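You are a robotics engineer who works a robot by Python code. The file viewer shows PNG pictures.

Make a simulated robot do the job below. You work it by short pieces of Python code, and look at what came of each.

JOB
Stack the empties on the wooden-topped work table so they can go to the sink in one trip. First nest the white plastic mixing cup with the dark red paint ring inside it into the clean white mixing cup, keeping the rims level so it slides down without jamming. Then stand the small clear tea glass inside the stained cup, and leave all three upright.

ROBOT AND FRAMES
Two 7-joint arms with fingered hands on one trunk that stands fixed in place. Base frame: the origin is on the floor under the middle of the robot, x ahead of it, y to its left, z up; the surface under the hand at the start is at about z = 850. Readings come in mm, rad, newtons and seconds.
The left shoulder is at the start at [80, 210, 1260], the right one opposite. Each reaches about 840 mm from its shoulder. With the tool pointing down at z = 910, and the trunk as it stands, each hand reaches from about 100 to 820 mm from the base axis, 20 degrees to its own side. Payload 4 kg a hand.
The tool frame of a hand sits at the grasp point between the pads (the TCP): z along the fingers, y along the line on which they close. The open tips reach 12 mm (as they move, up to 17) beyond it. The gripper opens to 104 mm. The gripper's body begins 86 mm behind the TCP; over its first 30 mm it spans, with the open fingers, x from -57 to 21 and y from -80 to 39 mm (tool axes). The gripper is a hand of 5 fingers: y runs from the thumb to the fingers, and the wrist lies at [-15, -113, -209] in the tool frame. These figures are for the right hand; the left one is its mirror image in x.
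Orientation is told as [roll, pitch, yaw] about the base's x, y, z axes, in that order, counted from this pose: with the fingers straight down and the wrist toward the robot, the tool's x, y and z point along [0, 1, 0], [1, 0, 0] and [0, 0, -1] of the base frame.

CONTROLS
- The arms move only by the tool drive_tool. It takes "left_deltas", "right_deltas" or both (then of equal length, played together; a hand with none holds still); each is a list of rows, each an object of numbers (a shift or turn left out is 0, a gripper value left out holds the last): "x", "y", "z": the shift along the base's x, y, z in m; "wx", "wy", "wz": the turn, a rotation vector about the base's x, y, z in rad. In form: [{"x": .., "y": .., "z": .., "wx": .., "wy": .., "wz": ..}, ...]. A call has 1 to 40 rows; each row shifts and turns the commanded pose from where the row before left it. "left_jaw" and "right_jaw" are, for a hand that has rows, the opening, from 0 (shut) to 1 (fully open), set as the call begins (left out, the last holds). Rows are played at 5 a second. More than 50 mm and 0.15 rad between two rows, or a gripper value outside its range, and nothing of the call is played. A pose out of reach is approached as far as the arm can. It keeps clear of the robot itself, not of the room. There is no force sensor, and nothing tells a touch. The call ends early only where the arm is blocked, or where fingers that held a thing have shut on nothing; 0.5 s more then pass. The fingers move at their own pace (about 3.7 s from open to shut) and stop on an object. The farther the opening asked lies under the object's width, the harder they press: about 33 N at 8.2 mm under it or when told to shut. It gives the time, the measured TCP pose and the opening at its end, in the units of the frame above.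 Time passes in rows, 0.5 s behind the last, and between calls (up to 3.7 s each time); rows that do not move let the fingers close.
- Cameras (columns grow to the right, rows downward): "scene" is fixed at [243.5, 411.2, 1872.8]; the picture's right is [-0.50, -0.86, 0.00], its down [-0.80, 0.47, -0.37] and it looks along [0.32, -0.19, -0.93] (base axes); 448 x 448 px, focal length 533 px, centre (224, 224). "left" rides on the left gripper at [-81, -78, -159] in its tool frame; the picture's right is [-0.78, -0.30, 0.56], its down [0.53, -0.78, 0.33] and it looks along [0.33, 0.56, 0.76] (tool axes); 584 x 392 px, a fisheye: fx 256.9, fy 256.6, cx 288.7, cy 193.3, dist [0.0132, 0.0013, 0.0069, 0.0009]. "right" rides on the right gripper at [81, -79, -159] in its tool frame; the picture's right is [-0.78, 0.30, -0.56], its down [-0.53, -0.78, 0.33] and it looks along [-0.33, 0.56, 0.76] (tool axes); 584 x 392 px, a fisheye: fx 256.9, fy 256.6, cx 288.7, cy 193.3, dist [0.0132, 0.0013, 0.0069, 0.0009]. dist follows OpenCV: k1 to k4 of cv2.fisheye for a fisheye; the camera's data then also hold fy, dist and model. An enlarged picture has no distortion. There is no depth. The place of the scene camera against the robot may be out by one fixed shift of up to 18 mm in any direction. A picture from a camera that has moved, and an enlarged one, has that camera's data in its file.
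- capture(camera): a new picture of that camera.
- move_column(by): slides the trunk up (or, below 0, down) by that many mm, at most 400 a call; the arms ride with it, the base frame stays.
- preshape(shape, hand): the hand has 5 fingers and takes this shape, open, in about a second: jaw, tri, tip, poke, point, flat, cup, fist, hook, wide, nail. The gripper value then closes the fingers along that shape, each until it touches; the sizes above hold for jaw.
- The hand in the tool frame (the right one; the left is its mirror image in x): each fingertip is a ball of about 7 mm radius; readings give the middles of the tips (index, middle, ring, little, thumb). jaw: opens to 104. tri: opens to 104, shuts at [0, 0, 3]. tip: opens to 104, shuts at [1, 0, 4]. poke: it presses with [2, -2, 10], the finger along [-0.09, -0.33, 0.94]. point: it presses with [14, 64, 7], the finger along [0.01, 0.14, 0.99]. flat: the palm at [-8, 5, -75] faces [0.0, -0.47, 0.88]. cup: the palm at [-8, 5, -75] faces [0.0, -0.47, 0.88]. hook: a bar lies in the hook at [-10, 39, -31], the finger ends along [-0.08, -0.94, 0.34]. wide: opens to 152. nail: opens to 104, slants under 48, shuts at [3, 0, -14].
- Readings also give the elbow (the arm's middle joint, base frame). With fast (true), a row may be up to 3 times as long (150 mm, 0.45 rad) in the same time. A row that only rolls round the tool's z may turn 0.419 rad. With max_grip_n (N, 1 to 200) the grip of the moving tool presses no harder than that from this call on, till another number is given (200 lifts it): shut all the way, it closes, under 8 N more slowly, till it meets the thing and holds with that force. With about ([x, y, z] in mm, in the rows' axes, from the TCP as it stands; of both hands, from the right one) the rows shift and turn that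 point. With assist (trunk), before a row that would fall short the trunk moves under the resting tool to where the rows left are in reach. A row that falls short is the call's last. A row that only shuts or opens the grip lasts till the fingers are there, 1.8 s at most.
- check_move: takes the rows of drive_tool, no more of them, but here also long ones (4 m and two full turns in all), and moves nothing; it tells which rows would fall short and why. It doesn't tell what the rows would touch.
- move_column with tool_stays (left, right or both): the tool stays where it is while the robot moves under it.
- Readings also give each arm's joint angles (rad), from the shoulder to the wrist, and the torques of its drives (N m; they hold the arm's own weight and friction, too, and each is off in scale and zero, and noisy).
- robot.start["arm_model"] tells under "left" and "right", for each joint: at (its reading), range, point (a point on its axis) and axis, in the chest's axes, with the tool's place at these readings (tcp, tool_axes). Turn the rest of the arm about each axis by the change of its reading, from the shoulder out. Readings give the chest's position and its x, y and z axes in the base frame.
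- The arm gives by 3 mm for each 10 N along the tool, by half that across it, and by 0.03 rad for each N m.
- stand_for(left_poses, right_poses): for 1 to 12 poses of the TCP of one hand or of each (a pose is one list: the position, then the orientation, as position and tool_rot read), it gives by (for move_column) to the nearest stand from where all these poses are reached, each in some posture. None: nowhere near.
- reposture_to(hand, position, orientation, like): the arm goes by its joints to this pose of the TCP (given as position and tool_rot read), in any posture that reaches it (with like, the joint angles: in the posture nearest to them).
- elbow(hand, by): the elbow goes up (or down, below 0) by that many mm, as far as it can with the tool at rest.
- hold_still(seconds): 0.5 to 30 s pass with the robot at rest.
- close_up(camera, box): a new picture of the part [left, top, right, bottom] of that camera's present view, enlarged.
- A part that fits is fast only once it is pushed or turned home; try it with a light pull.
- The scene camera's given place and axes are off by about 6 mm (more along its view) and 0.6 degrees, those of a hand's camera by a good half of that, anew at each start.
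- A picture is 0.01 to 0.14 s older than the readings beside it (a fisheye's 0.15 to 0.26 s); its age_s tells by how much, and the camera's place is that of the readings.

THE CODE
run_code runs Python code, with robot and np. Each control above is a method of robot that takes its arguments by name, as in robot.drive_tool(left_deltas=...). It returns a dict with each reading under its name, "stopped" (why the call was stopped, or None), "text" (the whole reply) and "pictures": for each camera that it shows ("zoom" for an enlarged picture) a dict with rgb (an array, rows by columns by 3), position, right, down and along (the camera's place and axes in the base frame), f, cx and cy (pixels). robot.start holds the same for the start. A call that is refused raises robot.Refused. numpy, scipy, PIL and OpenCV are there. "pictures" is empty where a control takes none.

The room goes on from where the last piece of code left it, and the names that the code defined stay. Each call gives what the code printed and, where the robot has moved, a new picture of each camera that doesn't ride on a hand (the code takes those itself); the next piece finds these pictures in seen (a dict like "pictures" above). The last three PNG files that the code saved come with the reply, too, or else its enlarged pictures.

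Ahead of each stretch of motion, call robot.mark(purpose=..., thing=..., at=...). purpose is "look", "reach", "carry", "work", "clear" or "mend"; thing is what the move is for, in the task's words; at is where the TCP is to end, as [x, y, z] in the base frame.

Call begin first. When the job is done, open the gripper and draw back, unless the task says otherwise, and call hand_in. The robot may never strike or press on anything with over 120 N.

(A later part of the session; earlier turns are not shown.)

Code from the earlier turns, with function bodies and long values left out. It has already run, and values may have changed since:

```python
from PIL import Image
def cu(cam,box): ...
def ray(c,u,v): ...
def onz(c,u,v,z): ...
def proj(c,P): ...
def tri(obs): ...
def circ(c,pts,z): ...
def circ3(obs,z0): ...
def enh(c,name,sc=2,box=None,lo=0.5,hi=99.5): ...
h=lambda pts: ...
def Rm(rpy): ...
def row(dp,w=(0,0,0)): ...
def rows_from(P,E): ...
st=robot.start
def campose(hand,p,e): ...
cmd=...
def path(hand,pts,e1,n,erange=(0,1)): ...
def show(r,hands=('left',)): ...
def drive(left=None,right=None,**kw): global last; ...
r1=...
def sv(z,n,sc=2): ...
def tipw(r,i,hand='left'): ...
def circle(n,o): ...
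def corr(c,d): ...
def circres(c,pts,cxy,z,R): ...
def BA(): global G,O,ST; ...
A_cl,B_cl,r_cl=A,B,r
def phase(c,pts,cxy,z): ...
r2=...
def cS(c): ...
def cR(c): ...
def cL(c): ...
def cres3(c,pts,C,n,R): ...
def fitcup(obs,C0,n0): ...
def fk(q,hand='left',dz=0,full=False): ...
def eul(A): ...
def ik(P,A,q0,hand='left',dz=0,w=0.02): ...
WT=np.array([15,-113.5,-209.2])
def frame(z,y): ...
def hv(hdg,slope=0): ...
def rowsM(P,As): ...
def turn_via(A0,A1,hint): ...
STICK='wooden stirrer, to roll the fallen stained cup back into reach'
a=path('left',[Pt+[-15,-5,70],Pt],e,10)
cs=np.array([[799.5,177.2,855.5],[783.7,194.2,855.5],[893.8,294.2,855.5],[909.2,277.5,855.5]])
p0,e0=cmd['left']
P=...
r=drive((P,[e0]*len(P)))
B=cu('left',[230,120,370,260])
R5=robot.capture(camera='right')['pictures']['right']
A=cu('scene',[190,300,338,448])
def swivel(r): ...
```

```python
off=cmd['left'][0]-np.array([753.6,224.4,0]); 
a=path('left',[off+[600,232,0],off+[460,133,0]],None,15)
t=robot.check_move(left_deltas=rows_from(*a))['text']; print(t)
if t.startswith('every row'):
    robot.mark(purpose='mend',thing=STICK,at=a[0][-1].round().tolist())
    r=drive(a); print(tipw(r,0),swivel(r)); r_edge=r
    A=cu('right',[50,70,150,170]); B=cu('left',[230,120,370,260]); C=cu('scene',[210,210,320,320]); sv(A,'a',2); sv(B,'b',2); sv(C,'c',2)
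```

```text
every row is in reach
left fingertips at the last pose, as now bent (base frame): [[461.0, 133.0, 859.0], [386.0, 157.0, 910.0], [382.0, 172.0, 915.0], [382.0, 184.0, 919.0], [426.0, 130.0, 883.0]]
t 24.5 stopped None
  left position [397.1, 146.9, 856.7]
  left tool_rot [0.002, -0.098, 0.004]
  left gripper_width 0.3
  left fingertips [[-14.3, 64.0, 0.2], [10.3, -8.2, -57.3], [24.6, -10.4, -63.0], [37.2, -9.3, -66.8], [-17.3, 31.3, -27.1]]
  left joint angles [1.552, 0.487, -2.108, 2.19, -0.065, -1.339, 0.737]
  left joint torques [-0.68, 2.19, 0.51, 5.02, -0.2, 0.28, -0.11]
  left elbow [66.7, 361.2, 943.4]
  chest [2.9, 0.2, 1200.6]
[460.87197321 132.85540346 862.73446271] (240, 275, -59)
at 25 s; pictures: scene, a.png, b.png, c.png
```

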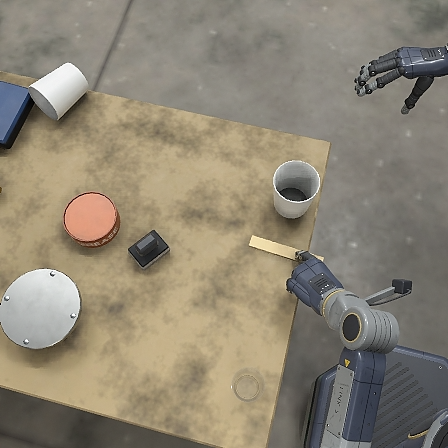

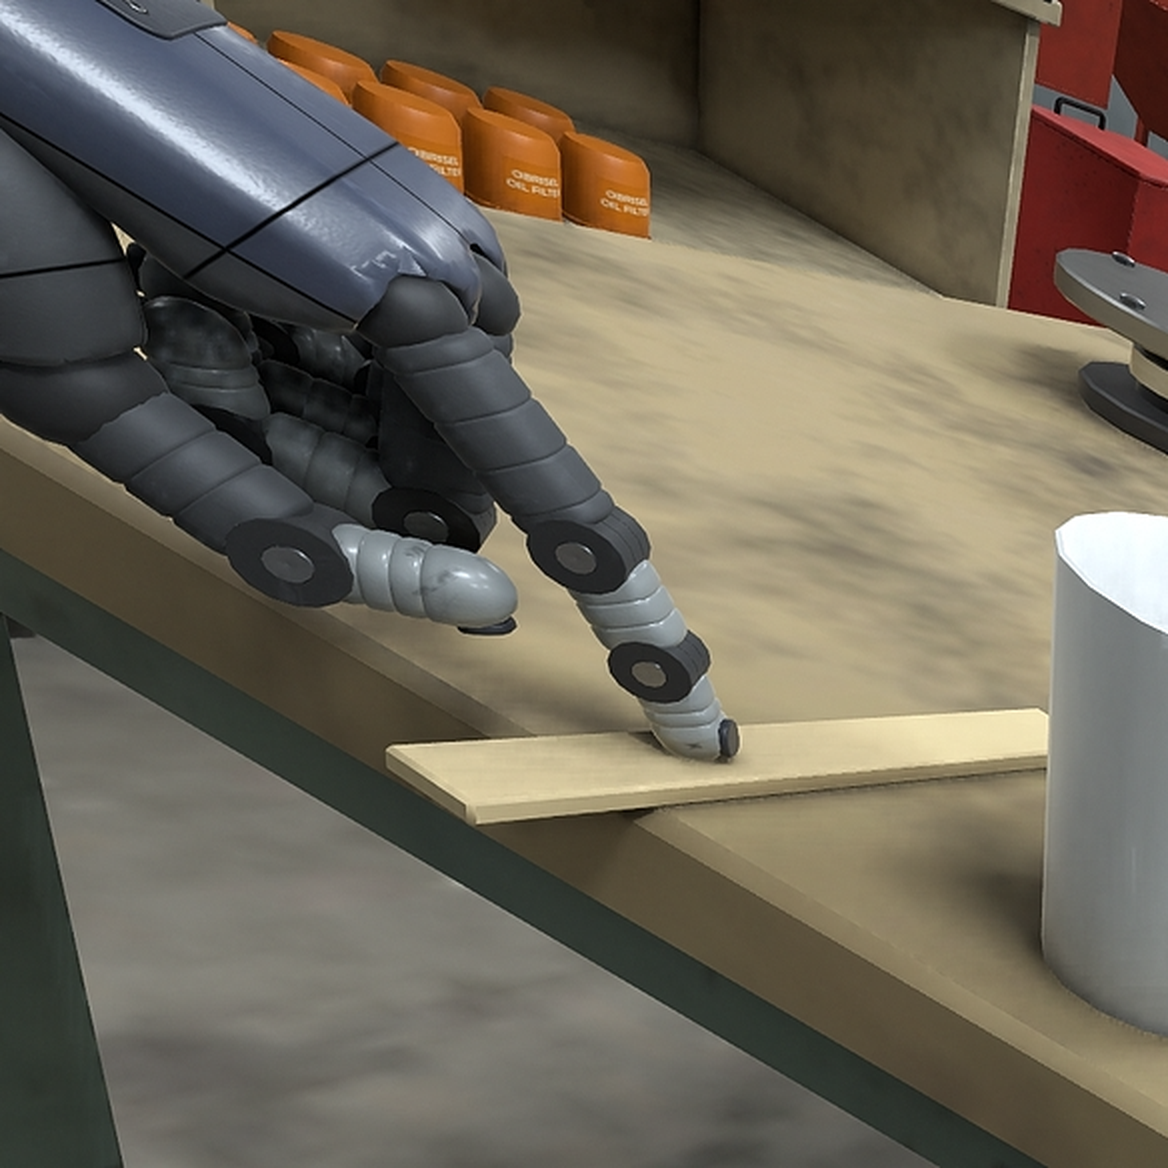

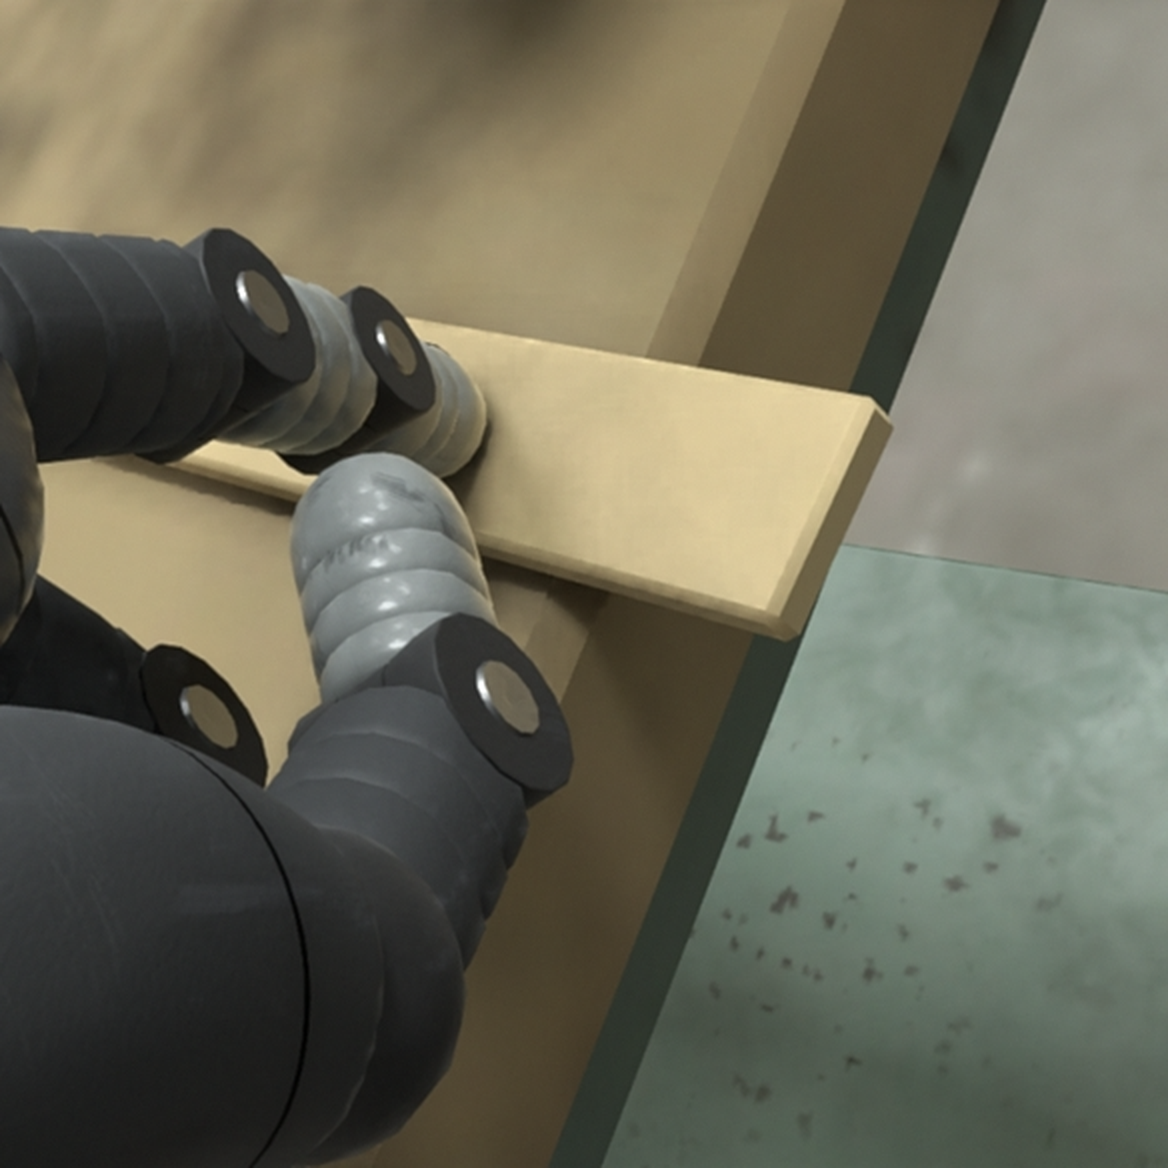

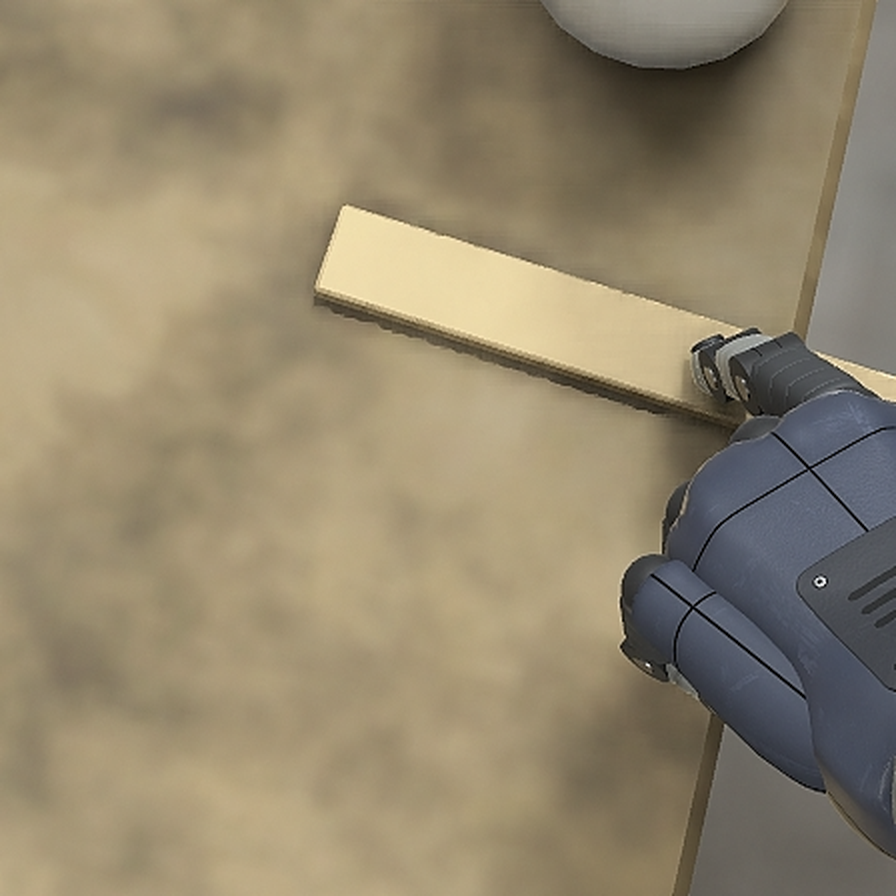

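```python
c1=tri([(cL(B),435,198),(cR(A),236,403)]);c2=tri([(cL(B),384,305),(cR(A),195,373)]);print(c1,c2,onz(cL(B),435,198,855.5),onz(cL(B),384,305,855.5))
far=(onz(cS(C),172.5,102.5,855.5)+onz(cS(C),157.5,144,855.5))/2
near=(onz(cL(B),435,198,855.5)+onz(cL(B),384,305,855.5))/2
hs=np.degrees(np.arctan2(*(far-near)[1::-1]));print(near,far,hs,np.linalg.norm(far-near))
print('edge',onz(cL(B),350,183,847),onz(cL(B),282,350,847))
e=(0,-(np.pi/2-np.radians(4)),np.radians(hs))
Pp=np.r_[near[:2],853.3]-26*hv(hs,4)
p0,e0=cmd['left']
lift=([p0,p0+[0,0,6],p0+[-1,-1,20],p0+[-4,-4,32],p0+[-6,-6,36]],[e0]*5)
sav=cmd['left'];cmd['left']=[lift[0][-1],e0]
a=path('left',[Pp-25*hv(hs)+[0,0,35],Pp],e,17);cmd['left']=sav
t=robot.check_move(left_deltas=rows_from(*lift)+rows_from(*a))['text']; print(t); print(a[0].round())
print(max(np.linalg.norm([x['wx'],x['wy'],x['wz']]) for x in rows_from(*a)))
```

```text
(array([432.68822498,  92.71703151, 854.47455537]), [0.1, 0.1]) (array([417.77099874, 110.04559919, 855.22179838]), [0.2, 0.2]) [431.71180081  92.48441797 855.5       ] [417.29295757 109.80090958 855.5       ]
[424.50237919 101.14266377 855.5       ] [538.06055167 197.17440909 855.5       ] 40.219906494274774 148.71971842323873
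edge [455.63320353 108.30528846 847.        ] [428.15946389 135.87884876 847.        ]
every row is in reach
left fingertips at the last pose, as now bent (base frame): [[418.0, 77.0, 917.0], [355.0, 55.0, 851.0], [341.0, 63.0, 848.0], [330.0, 69.0, 848.0], [398.0, 56.0, 886.0]]
[[391. 141. 891.]
 [391. 140. 891.]
 [391. 138. 891.]
 [391. 134. 891.]
 [391. 130. 891.]
 [390. 124. 890.]
 [390. 117. 890.]
 [390. 110. 888.]
 [390. 103. 887.]
 [391.  95. 884.]
 [392.  89. 880.]
 [394.  84. 875.]
 [397.  82. 870.]
 [400.  82. 865.]
 [402.  82. 860.]
 [403.  83. 857.]
 [404.  84. 856.]
 [405.  84. 855.]]
0.14539042573712951
at 25 s; pictures: scene
```

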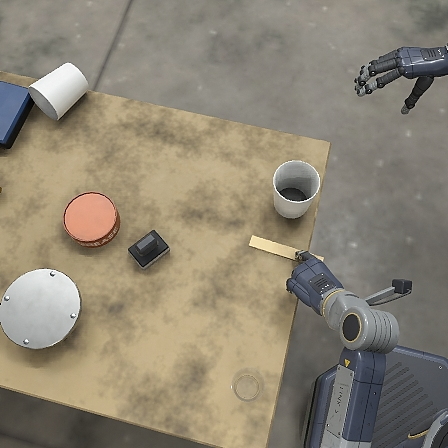

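```python
robot.mark(purpose='mend',thing=STICK,at=Pp.round().tolist())
r=drive(lift)
r=robot.preshape(shape='tri',hand='left')
r=drive(a,left_jaw=0.2,max_grip_n=200); print(swivel(r),[tipw(r,i).round(1) for i in (0,1,4)]); r_pre=r
A=cu('right',[35,75,125,165]); B=cu('left',[250,180,390,320]); C=cu('scene',[280,215,380,315]); sv(A,'a',2); sv(B,'b',2); sv(C,'c',2)
```

```text
t 26.4 stopped None
  left position [391.5, 139.6, 890.1]
  left tool_rot [0.001, -0.09, -0.003]
  left gripper_width 96.2
  left fingertips [[-14.3, 62.1, 0.3], [10.3, -8.2, -57.3], [24.6, -10.4, -63.0], [37.2, -9.3, -66.8], [-17.3, 31.3, -27.1]]
  left joint angles [1.436, 0.398, -1.943, 2.271, -0.054, -1.501, 0.639]
  left joint torques [0.12, 1.96, 1.18, 5.39, -0.64, 0.77, -0.1]
  left elbow [75.5, 335.0, 930.3]
  chest [3.2, 0.1, 1200.5]
t 31.8 stopped None
  left position [405.4, 85.2, 853.0]
  left tool_rot [0.011, -1.502, 0.694]
  left gripper_width 19.9
  left fingertips [[-8.9, 17.6, 3.8], [8.6, 17.2, 3.0], [25.6, -7.3, -54.3], [37.3, -7.8, -62.1], [0.2, -18.2, 2.7]]
  left joint angles [1.4, -0.26, -2.059, 0.831, -2.358, -1.861, 2.105]
  left joint torques [-0.03, -5.38, -1.66, 5.03, -1.22, -0.5, 0.03]
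  left elbow [50.3, 144.2, 909.9]
  chest [2.8, -0.1, 1201.3]
(536, 139, -115) [array([415. ,  81.7, 870.3]), array([403. ,  94.4, 870. ]), array([406.4,  86.3, 834.7])]
at 32 s; pictures: scene, a.png, b.png, c.png
```

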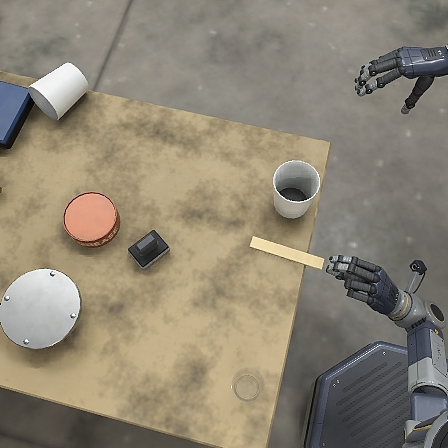

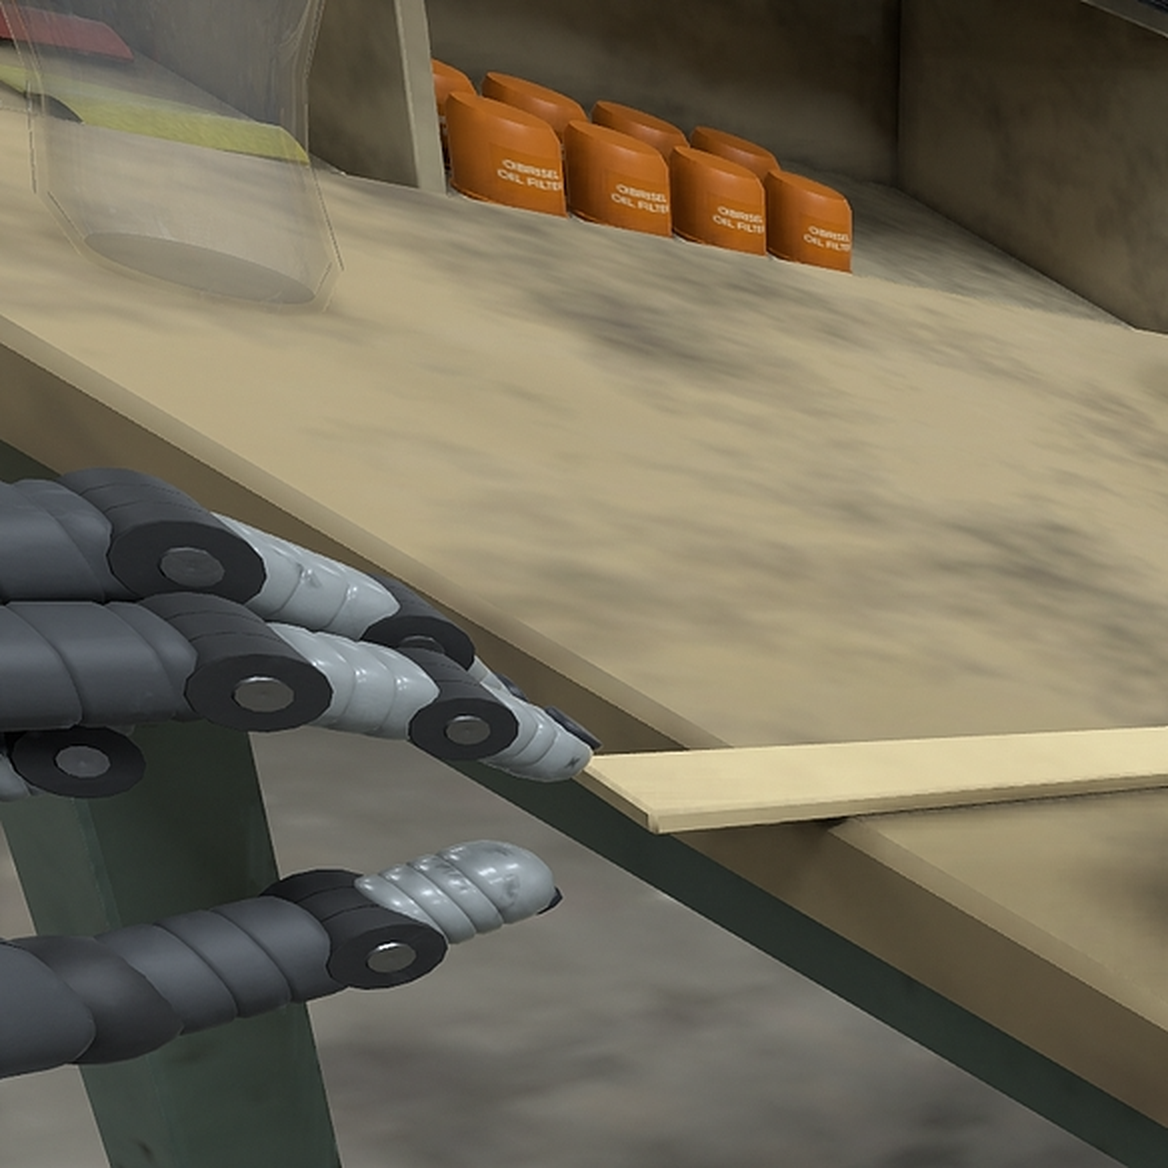

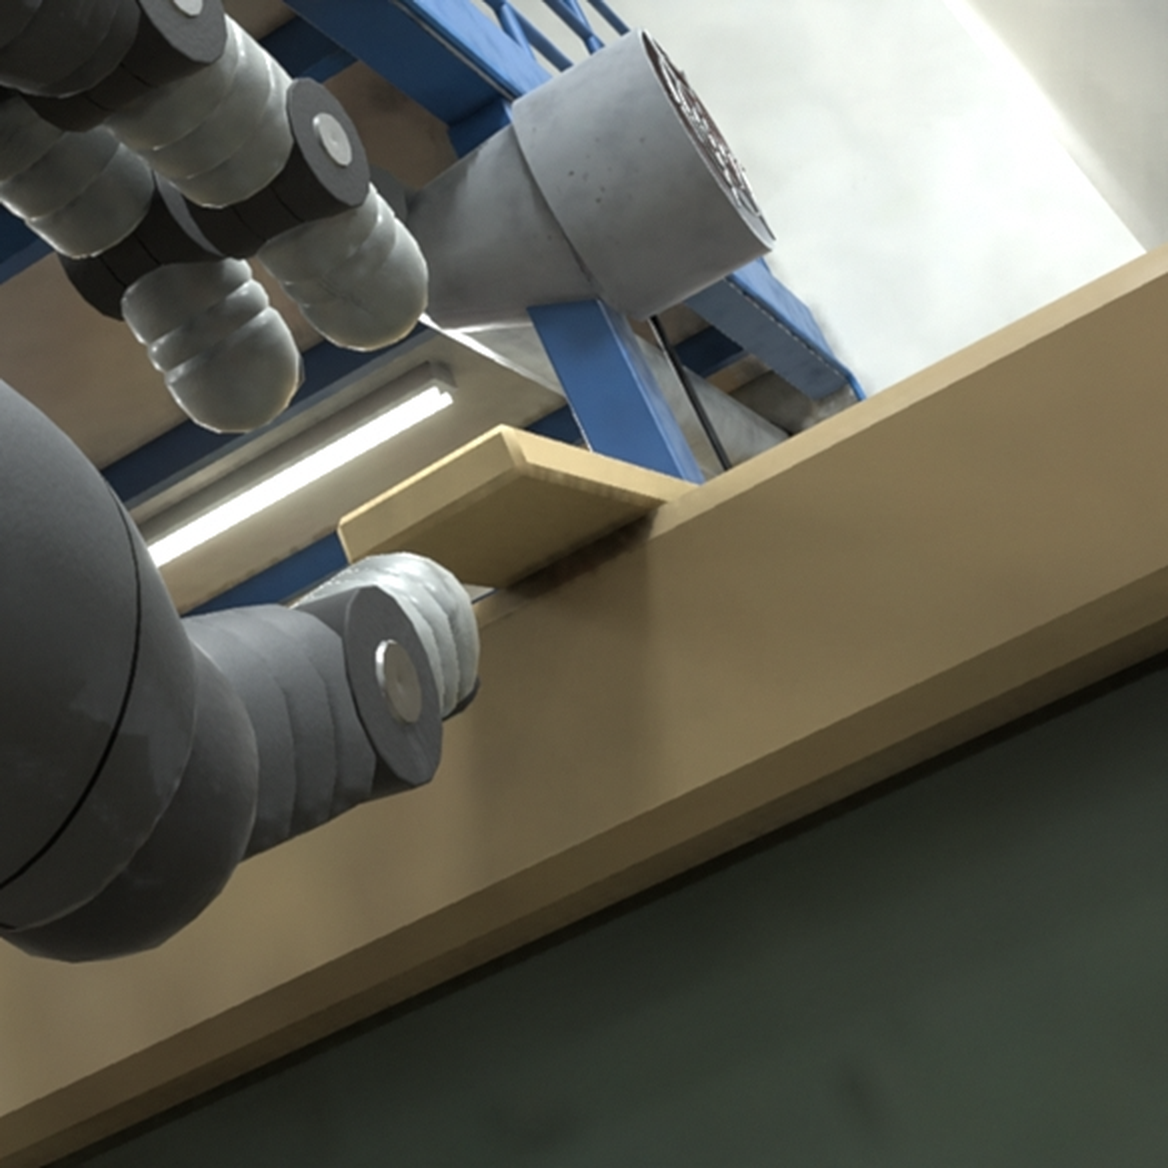

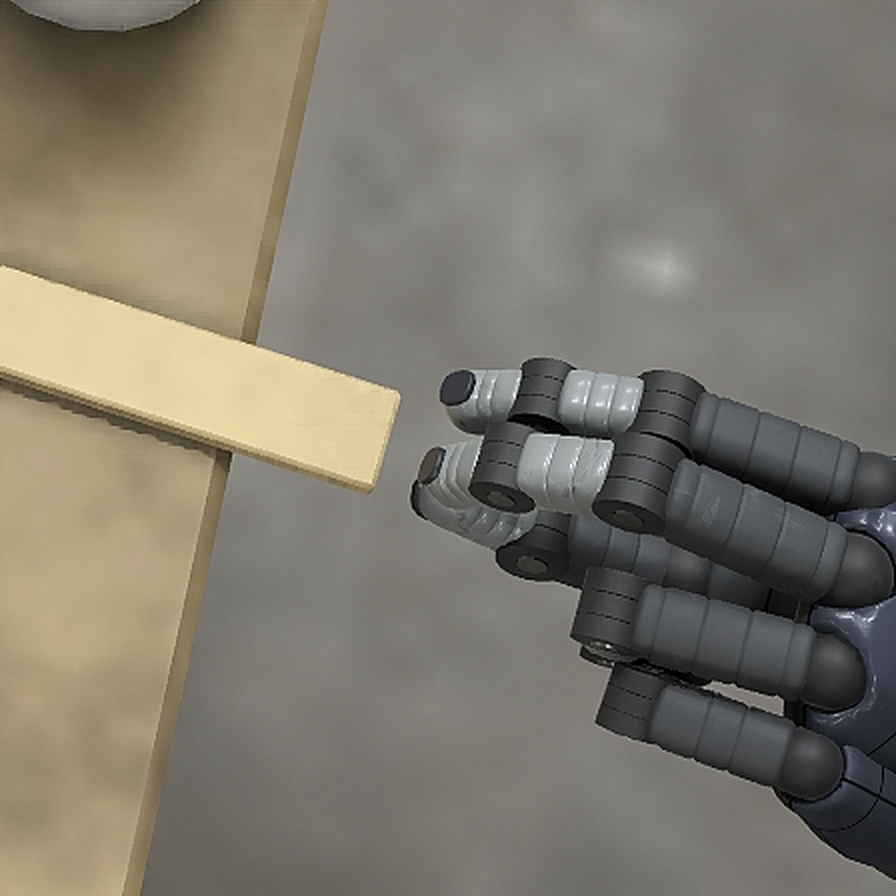

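```python
def intool(P,r=None): 
    r=r or last; return (Rm(r['left_tool_rot']).T@(np.array(P)-r['left_position'])).round(1)
l,rr_,s_=cL(B),cR(A),cS(C)
T=lambda *o: tri([(c,u/2,v/2) for c,u,v in o])
for n,o in (('right top',T((l,503,426),(rr_,653,813),(s_,399,391))),('right bot',T((l,521,466),(rr_,657,833))),('left top',T((l,339,523),(s_,371,487))),('index',T((l,366,286),(s_,472,402),(rr_,545,752))),('middle',T((l,235,366),(s_,447,476))),('thumb',T((l,400,645),(rr_,495,883))),('index DIP cap',T((l,333,139),(rr_,464,730))),('thumb IP cap',T((l,399,682),(rr_,390,957)))):
    print(n,o[0].round(1),o[1],intool(o[0]))
print([intool(onz(s_,u/2,v/2,855.5)) for u,v in ((399,391),(371,487),(0,266),(0,370))],intool(onz(s_,128,171,847)),intool(onz(s_,115,228,847)))
```

```text
right top [429.3  91.2 855.3] [0.9, 0.5, 1.1] [-10.9   3.9  21.9]
right bot [429.   91.6 850.4] [0.5, 0.5] [-10.4  -1.1  22.2]
left top [414.8 109.1 855.6] [0.4, 0.4] [12.1  4.2 22.4]
index [416.7  83.3 869.9] [1.1, 0.9, 0.8] [-8.7 17.3  6.2]
middle [405.6  98.7 871.9] [0.6, 0.6] [10.1 19.4  7.6]
thumb [406.7  86.8 834.7] [0.2, 0.2] [  0.3 -18.1   3.3]
index DIP cap [410.8  67.8 879. ] [0.0, 0.0] [-16.8  25.5  -9. ]
thumb IP cap [397.3  67.4 826.7] [0.2, 0.2] [ -8.3 -27.5 -15.9]
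[array([-11.8,   4.1,  22.6]), array([11.6,  4.1, 22.6]), array([-11. ,  10.4, 114.4]), array([ 12.4,   9.9, 107.2])] [-15.6  -2.2  55.8] [12.  -2.3 53.9]
at 32 s; pictures: none, as the robot has not moved
```

```python
tgt=cmd['left'][0]+Rm(cmd['left'][1])@np.array([0.3,2.0,29.3])
robot.mark(purpose='mend',thing=STICK,at=tgt.round().tolist())
r=drive(path('left',[tgt],None,5))
r=robot.drive_tool(left_deltas=[{}],left_jaw=0.0,max_grip_n=15); last=r; show(r)
A=cu('right',[50,75,140,165]); B=cu('left',[250,180,390,320]); C=cu('scene',[240,205,350,315]); sv(A,'a',2); sv(B,'b',2); sv(C,'c',2)
```

```text
t 33.3 stopped None
  left position [426.8, 104.8, 853.5]
  left tool_rot [0.002, -1.502, 0.703]
  left gripper_width 19.9
  left fingertips [[-8.9, 17.6, 3.8], [8.6, 17.2, 3.0], [25.6, -7.3, -54.3], [37.3, -7.8, -62.1], [0.2, -18.2, 2.7]]
  left joint angles [1.478, -0.251, -2.051, 0.84, -2.393, -1.791, 2.145]
  left joint torques [-0.82, -4.23, -1.14, 5.82, -1.04, -0.47, -0.02]
  left elbow [56.6, 145.6, 907.0]
  chest [2.9, -0.2, 1201.3]
t 35.0 stopped None
  left position [426.8, 105.0, 853.7]
  left tool_rot [0.0, -1.502, 0.703]
  left gripper_width 1.0
  left fingertips [[-10.0, 7.4, 4.5], [10.1, 7.8, 3.0], [25.9, -7.4, -59.8], [35.5, -7.5, -66.0], [0.0, -7.4, 2.4]]
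  left joint angles [1.478, -0.25, -2.051, 0.84, -2.393, -1.792, 2.145]
  left joint torques [0.17, -4.61, -1.92, 4.97, -0.9, -0.42, -0.03]
  left elbow [57.7, 146.0, 906.9]
  chest [2.8, -0.1, 1201.3]
at 35 s; pictures: scene, a.png, b.png, c.png
```

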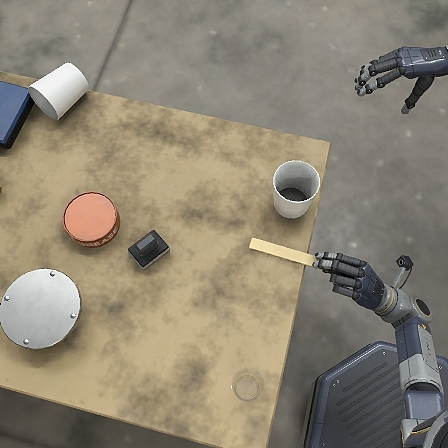

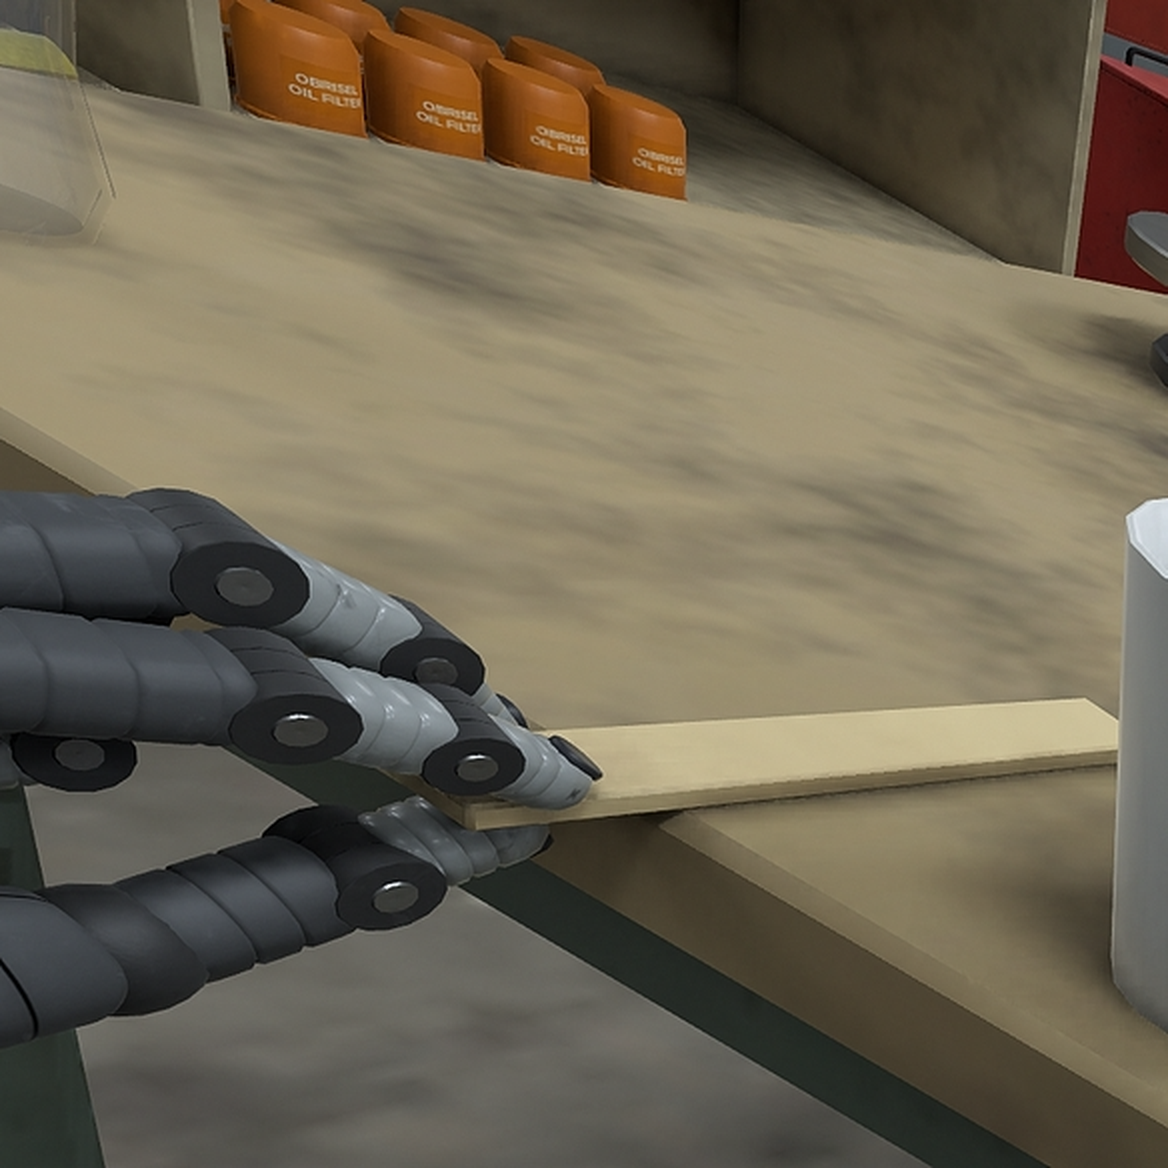

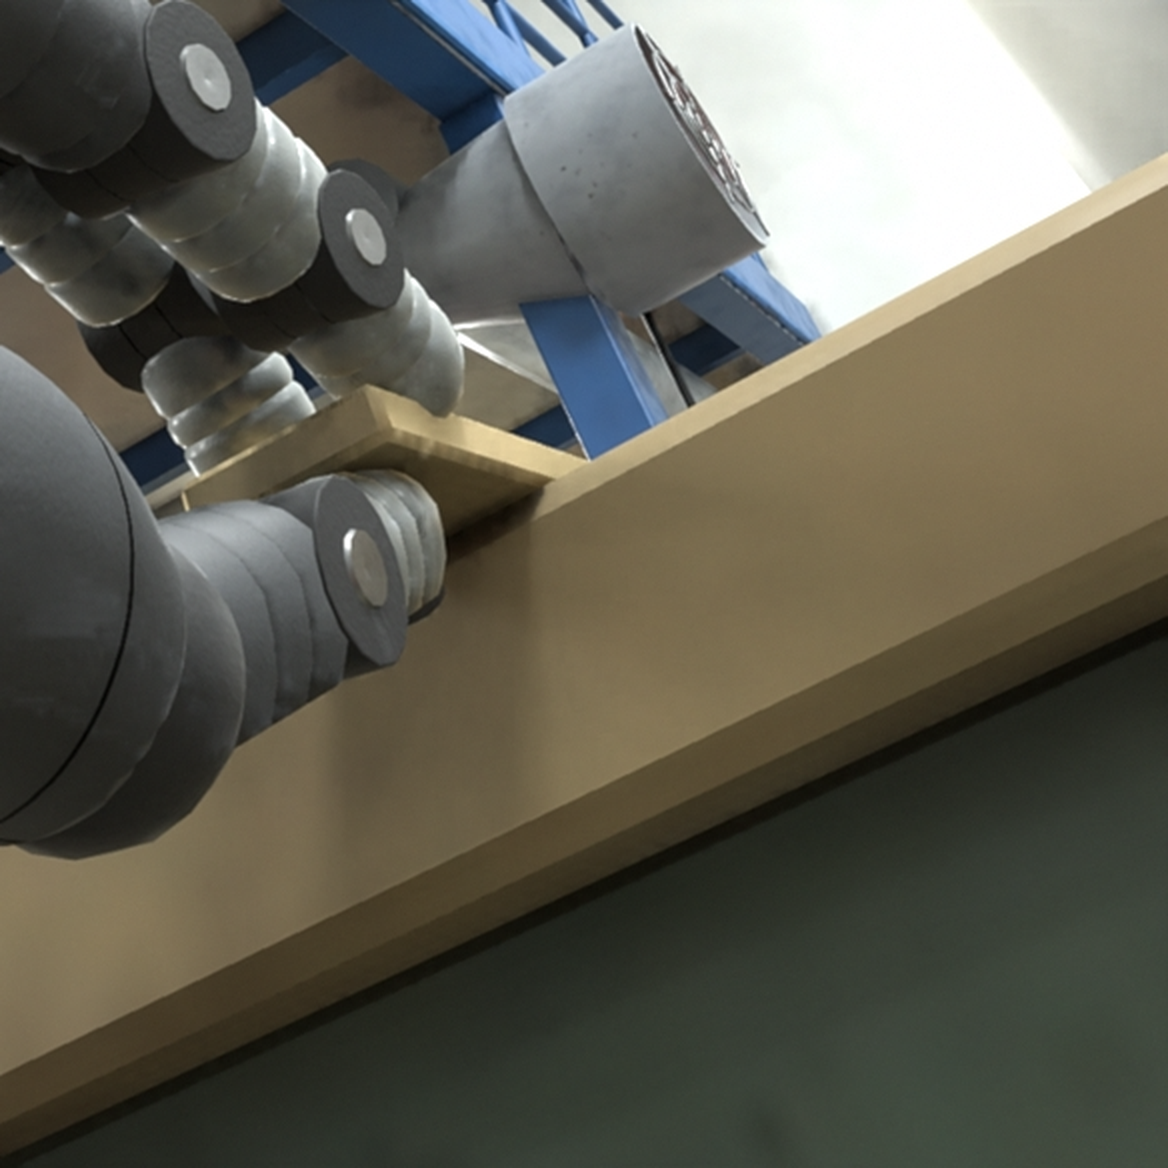

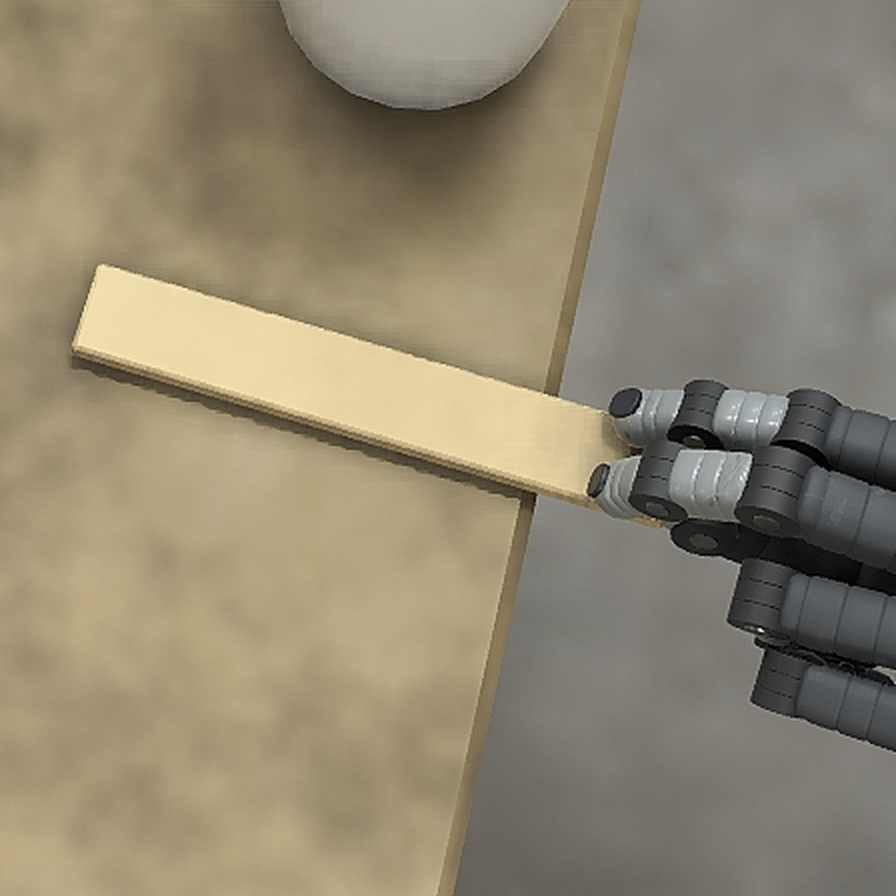

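```python
B0=B; B1=cu('left',[250,180,390,320])
tgt=cmd['left'][0]+[0,0,25]
robot.mark(purpose='mend',thing=STICK,at=tgt.round().tolist())
r=drive(path('left',[tgt],None,5))
A=cu('right',[50,65,150,165]); B=cu('left',[250,180,390,320]); C=cu('scene',[240,200,350,310]); sv(A,'a',2); sv(C,'c',2)
Image.fromarray(np.hstack([B0['rgb'],B1['rgb'],B['rgb']])).save('b.png')
```

```text
t 36.5 stopped None
  left position [427.5, 104.9, 877.8]
  left tool_rot [0.02, -1.5, 0.684]
  left gripper_width 1.0
  left fingertips [[-10.9, 6.2, 4.1], [9.8, 8.3, 4.4], [25.2, -3.7, -65.6], [37.2, -6.4, -70.8], [1.0, -8.2, 3.3]]
  left joint angles [1.367, -0.197, -2.039, 0.981, -2.327, -1.761, 2.037]
  left joint torques [-0.13, -4.09, -2.11, 5.4, -1.32, -0.58, -0.02]
  left elbow [52.0, 164.4, 905.6]
  chest [2.9, -0.0, 1201.3]
at 36 s; pictures: scene, a.png, c.png, b.png
```

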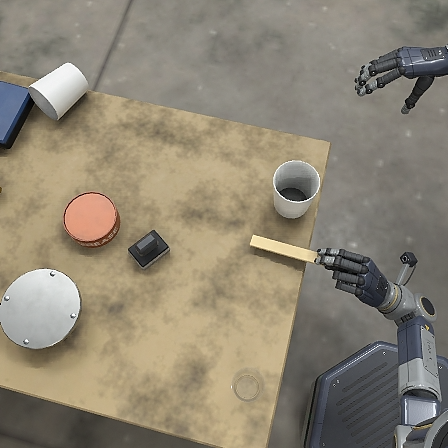

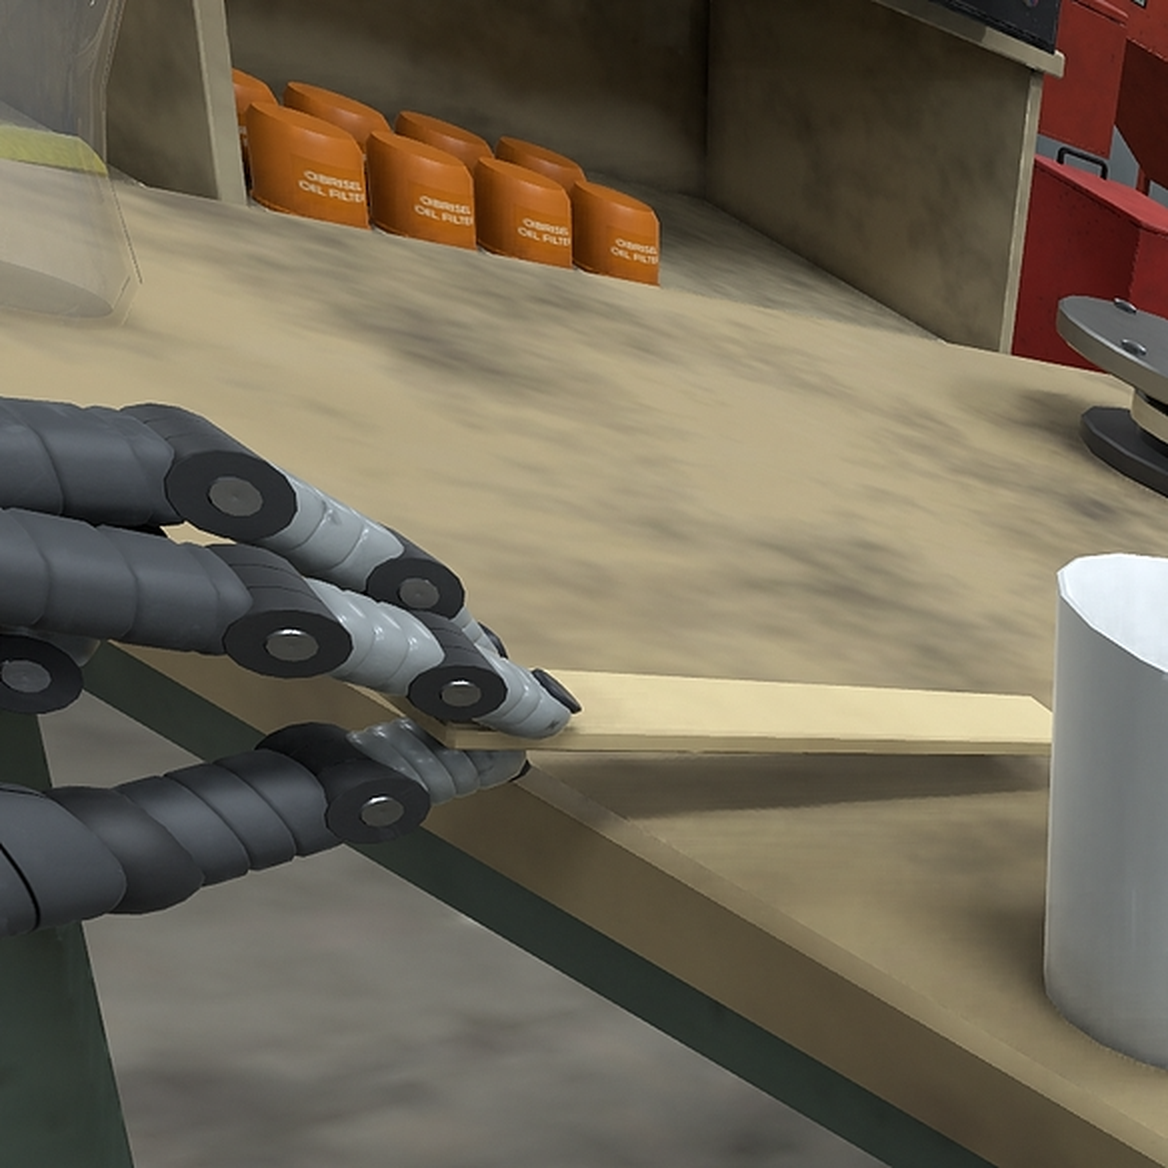

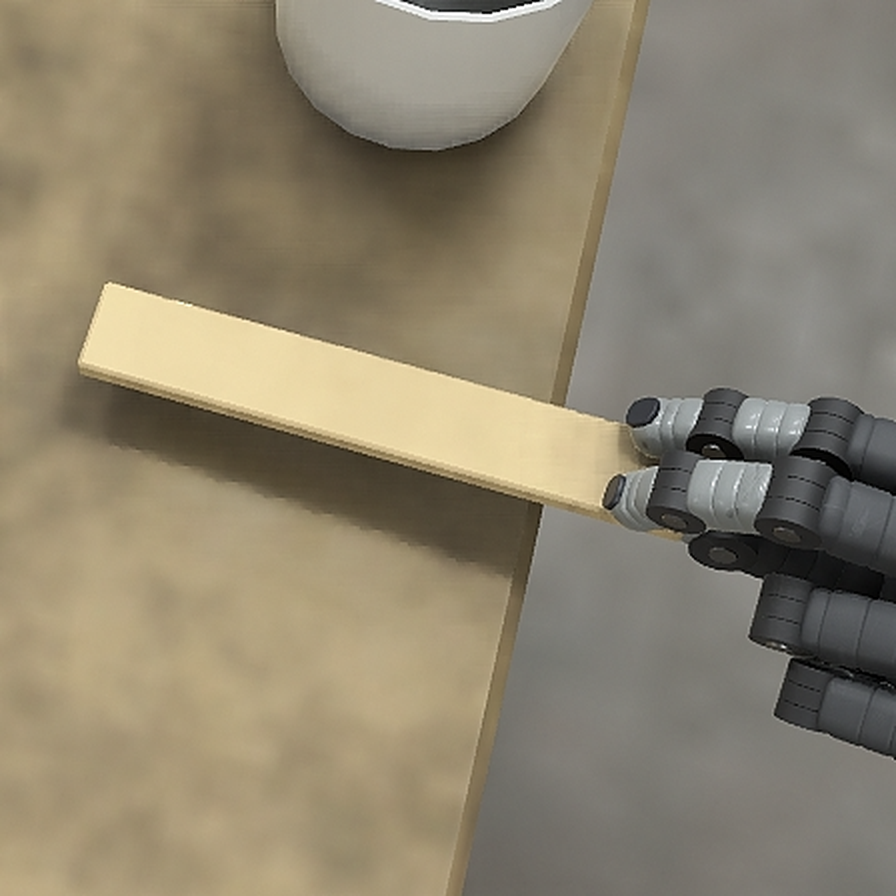

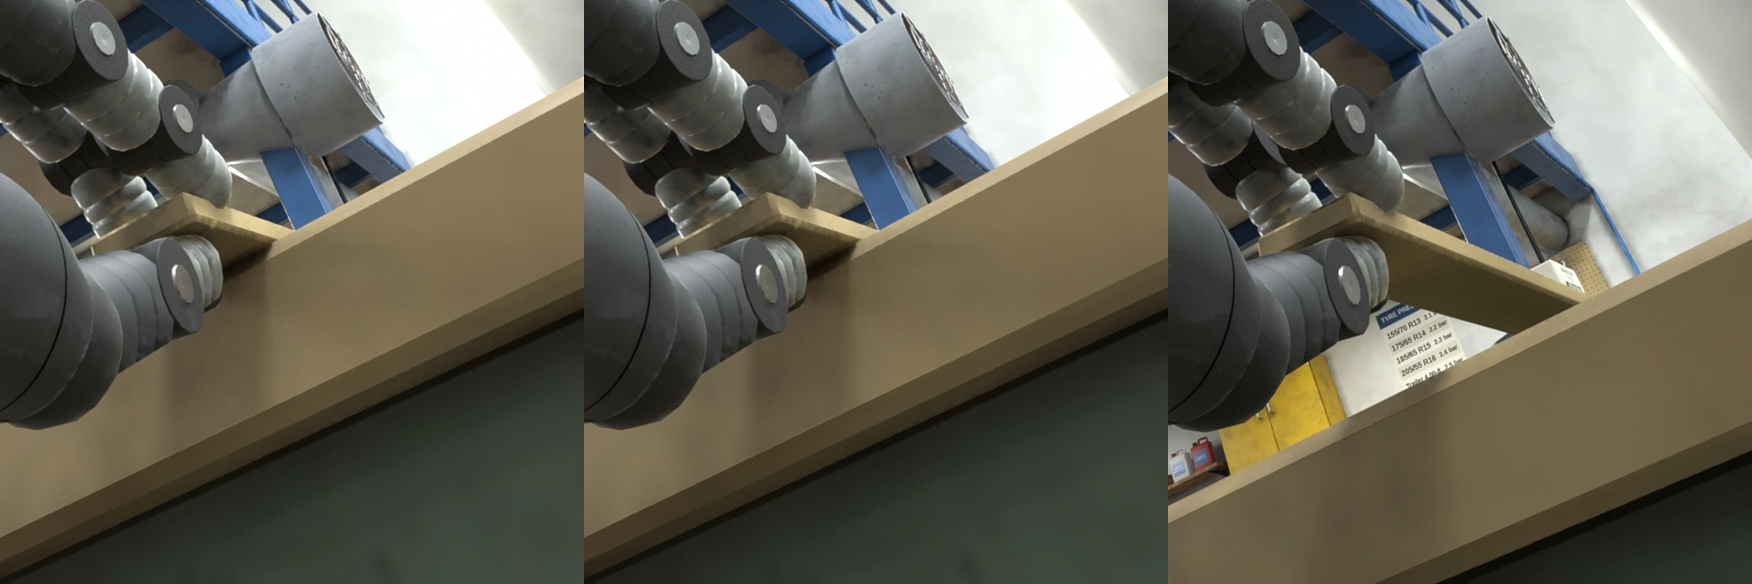

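```python
A0,B0,C0=A,B,C
r=robot.hold_still(seconds=3); last=r; show(r)
A=cu('right',[50,65,150,165]); B=cu('left',[250,180,390,320]); C=cu('scene',[240,200,350,310]); sv(A,'a',2); sv(C,'c',2)
Image.fromarray(np.hstack([B0['rgb'],B['rgb']])).resize((1752,876)).save('b.png')
```

```text
t 39.5 stopped None
  left position [427.5, 104.8, 877.7]
  left tool_rot [0.009, -1.502, 0.694]
  left gripper_width 0.4
  left fingertips [[-9.4, 5.4, 4.0], [9.2, 8.5, 4.1], [25.2, -3.7, -65.6], [37.2, -6.4, -70.8], [1.0, -8.2, 3.3]]
  left joint angles [1.368, -0.197, -2.039, 0.979, -2.328, -1.763, 2.039]
  left joint torques [-0.28, -3.46, -1.26, 5.69, -1.22, -0.49, -0.04]
  left elbow [52.0, 164.4, 905.6]
  chest [2.9, -0.1, 1201.3]
at 39 s; pictures: scene, a.png, c.png, b.png
```

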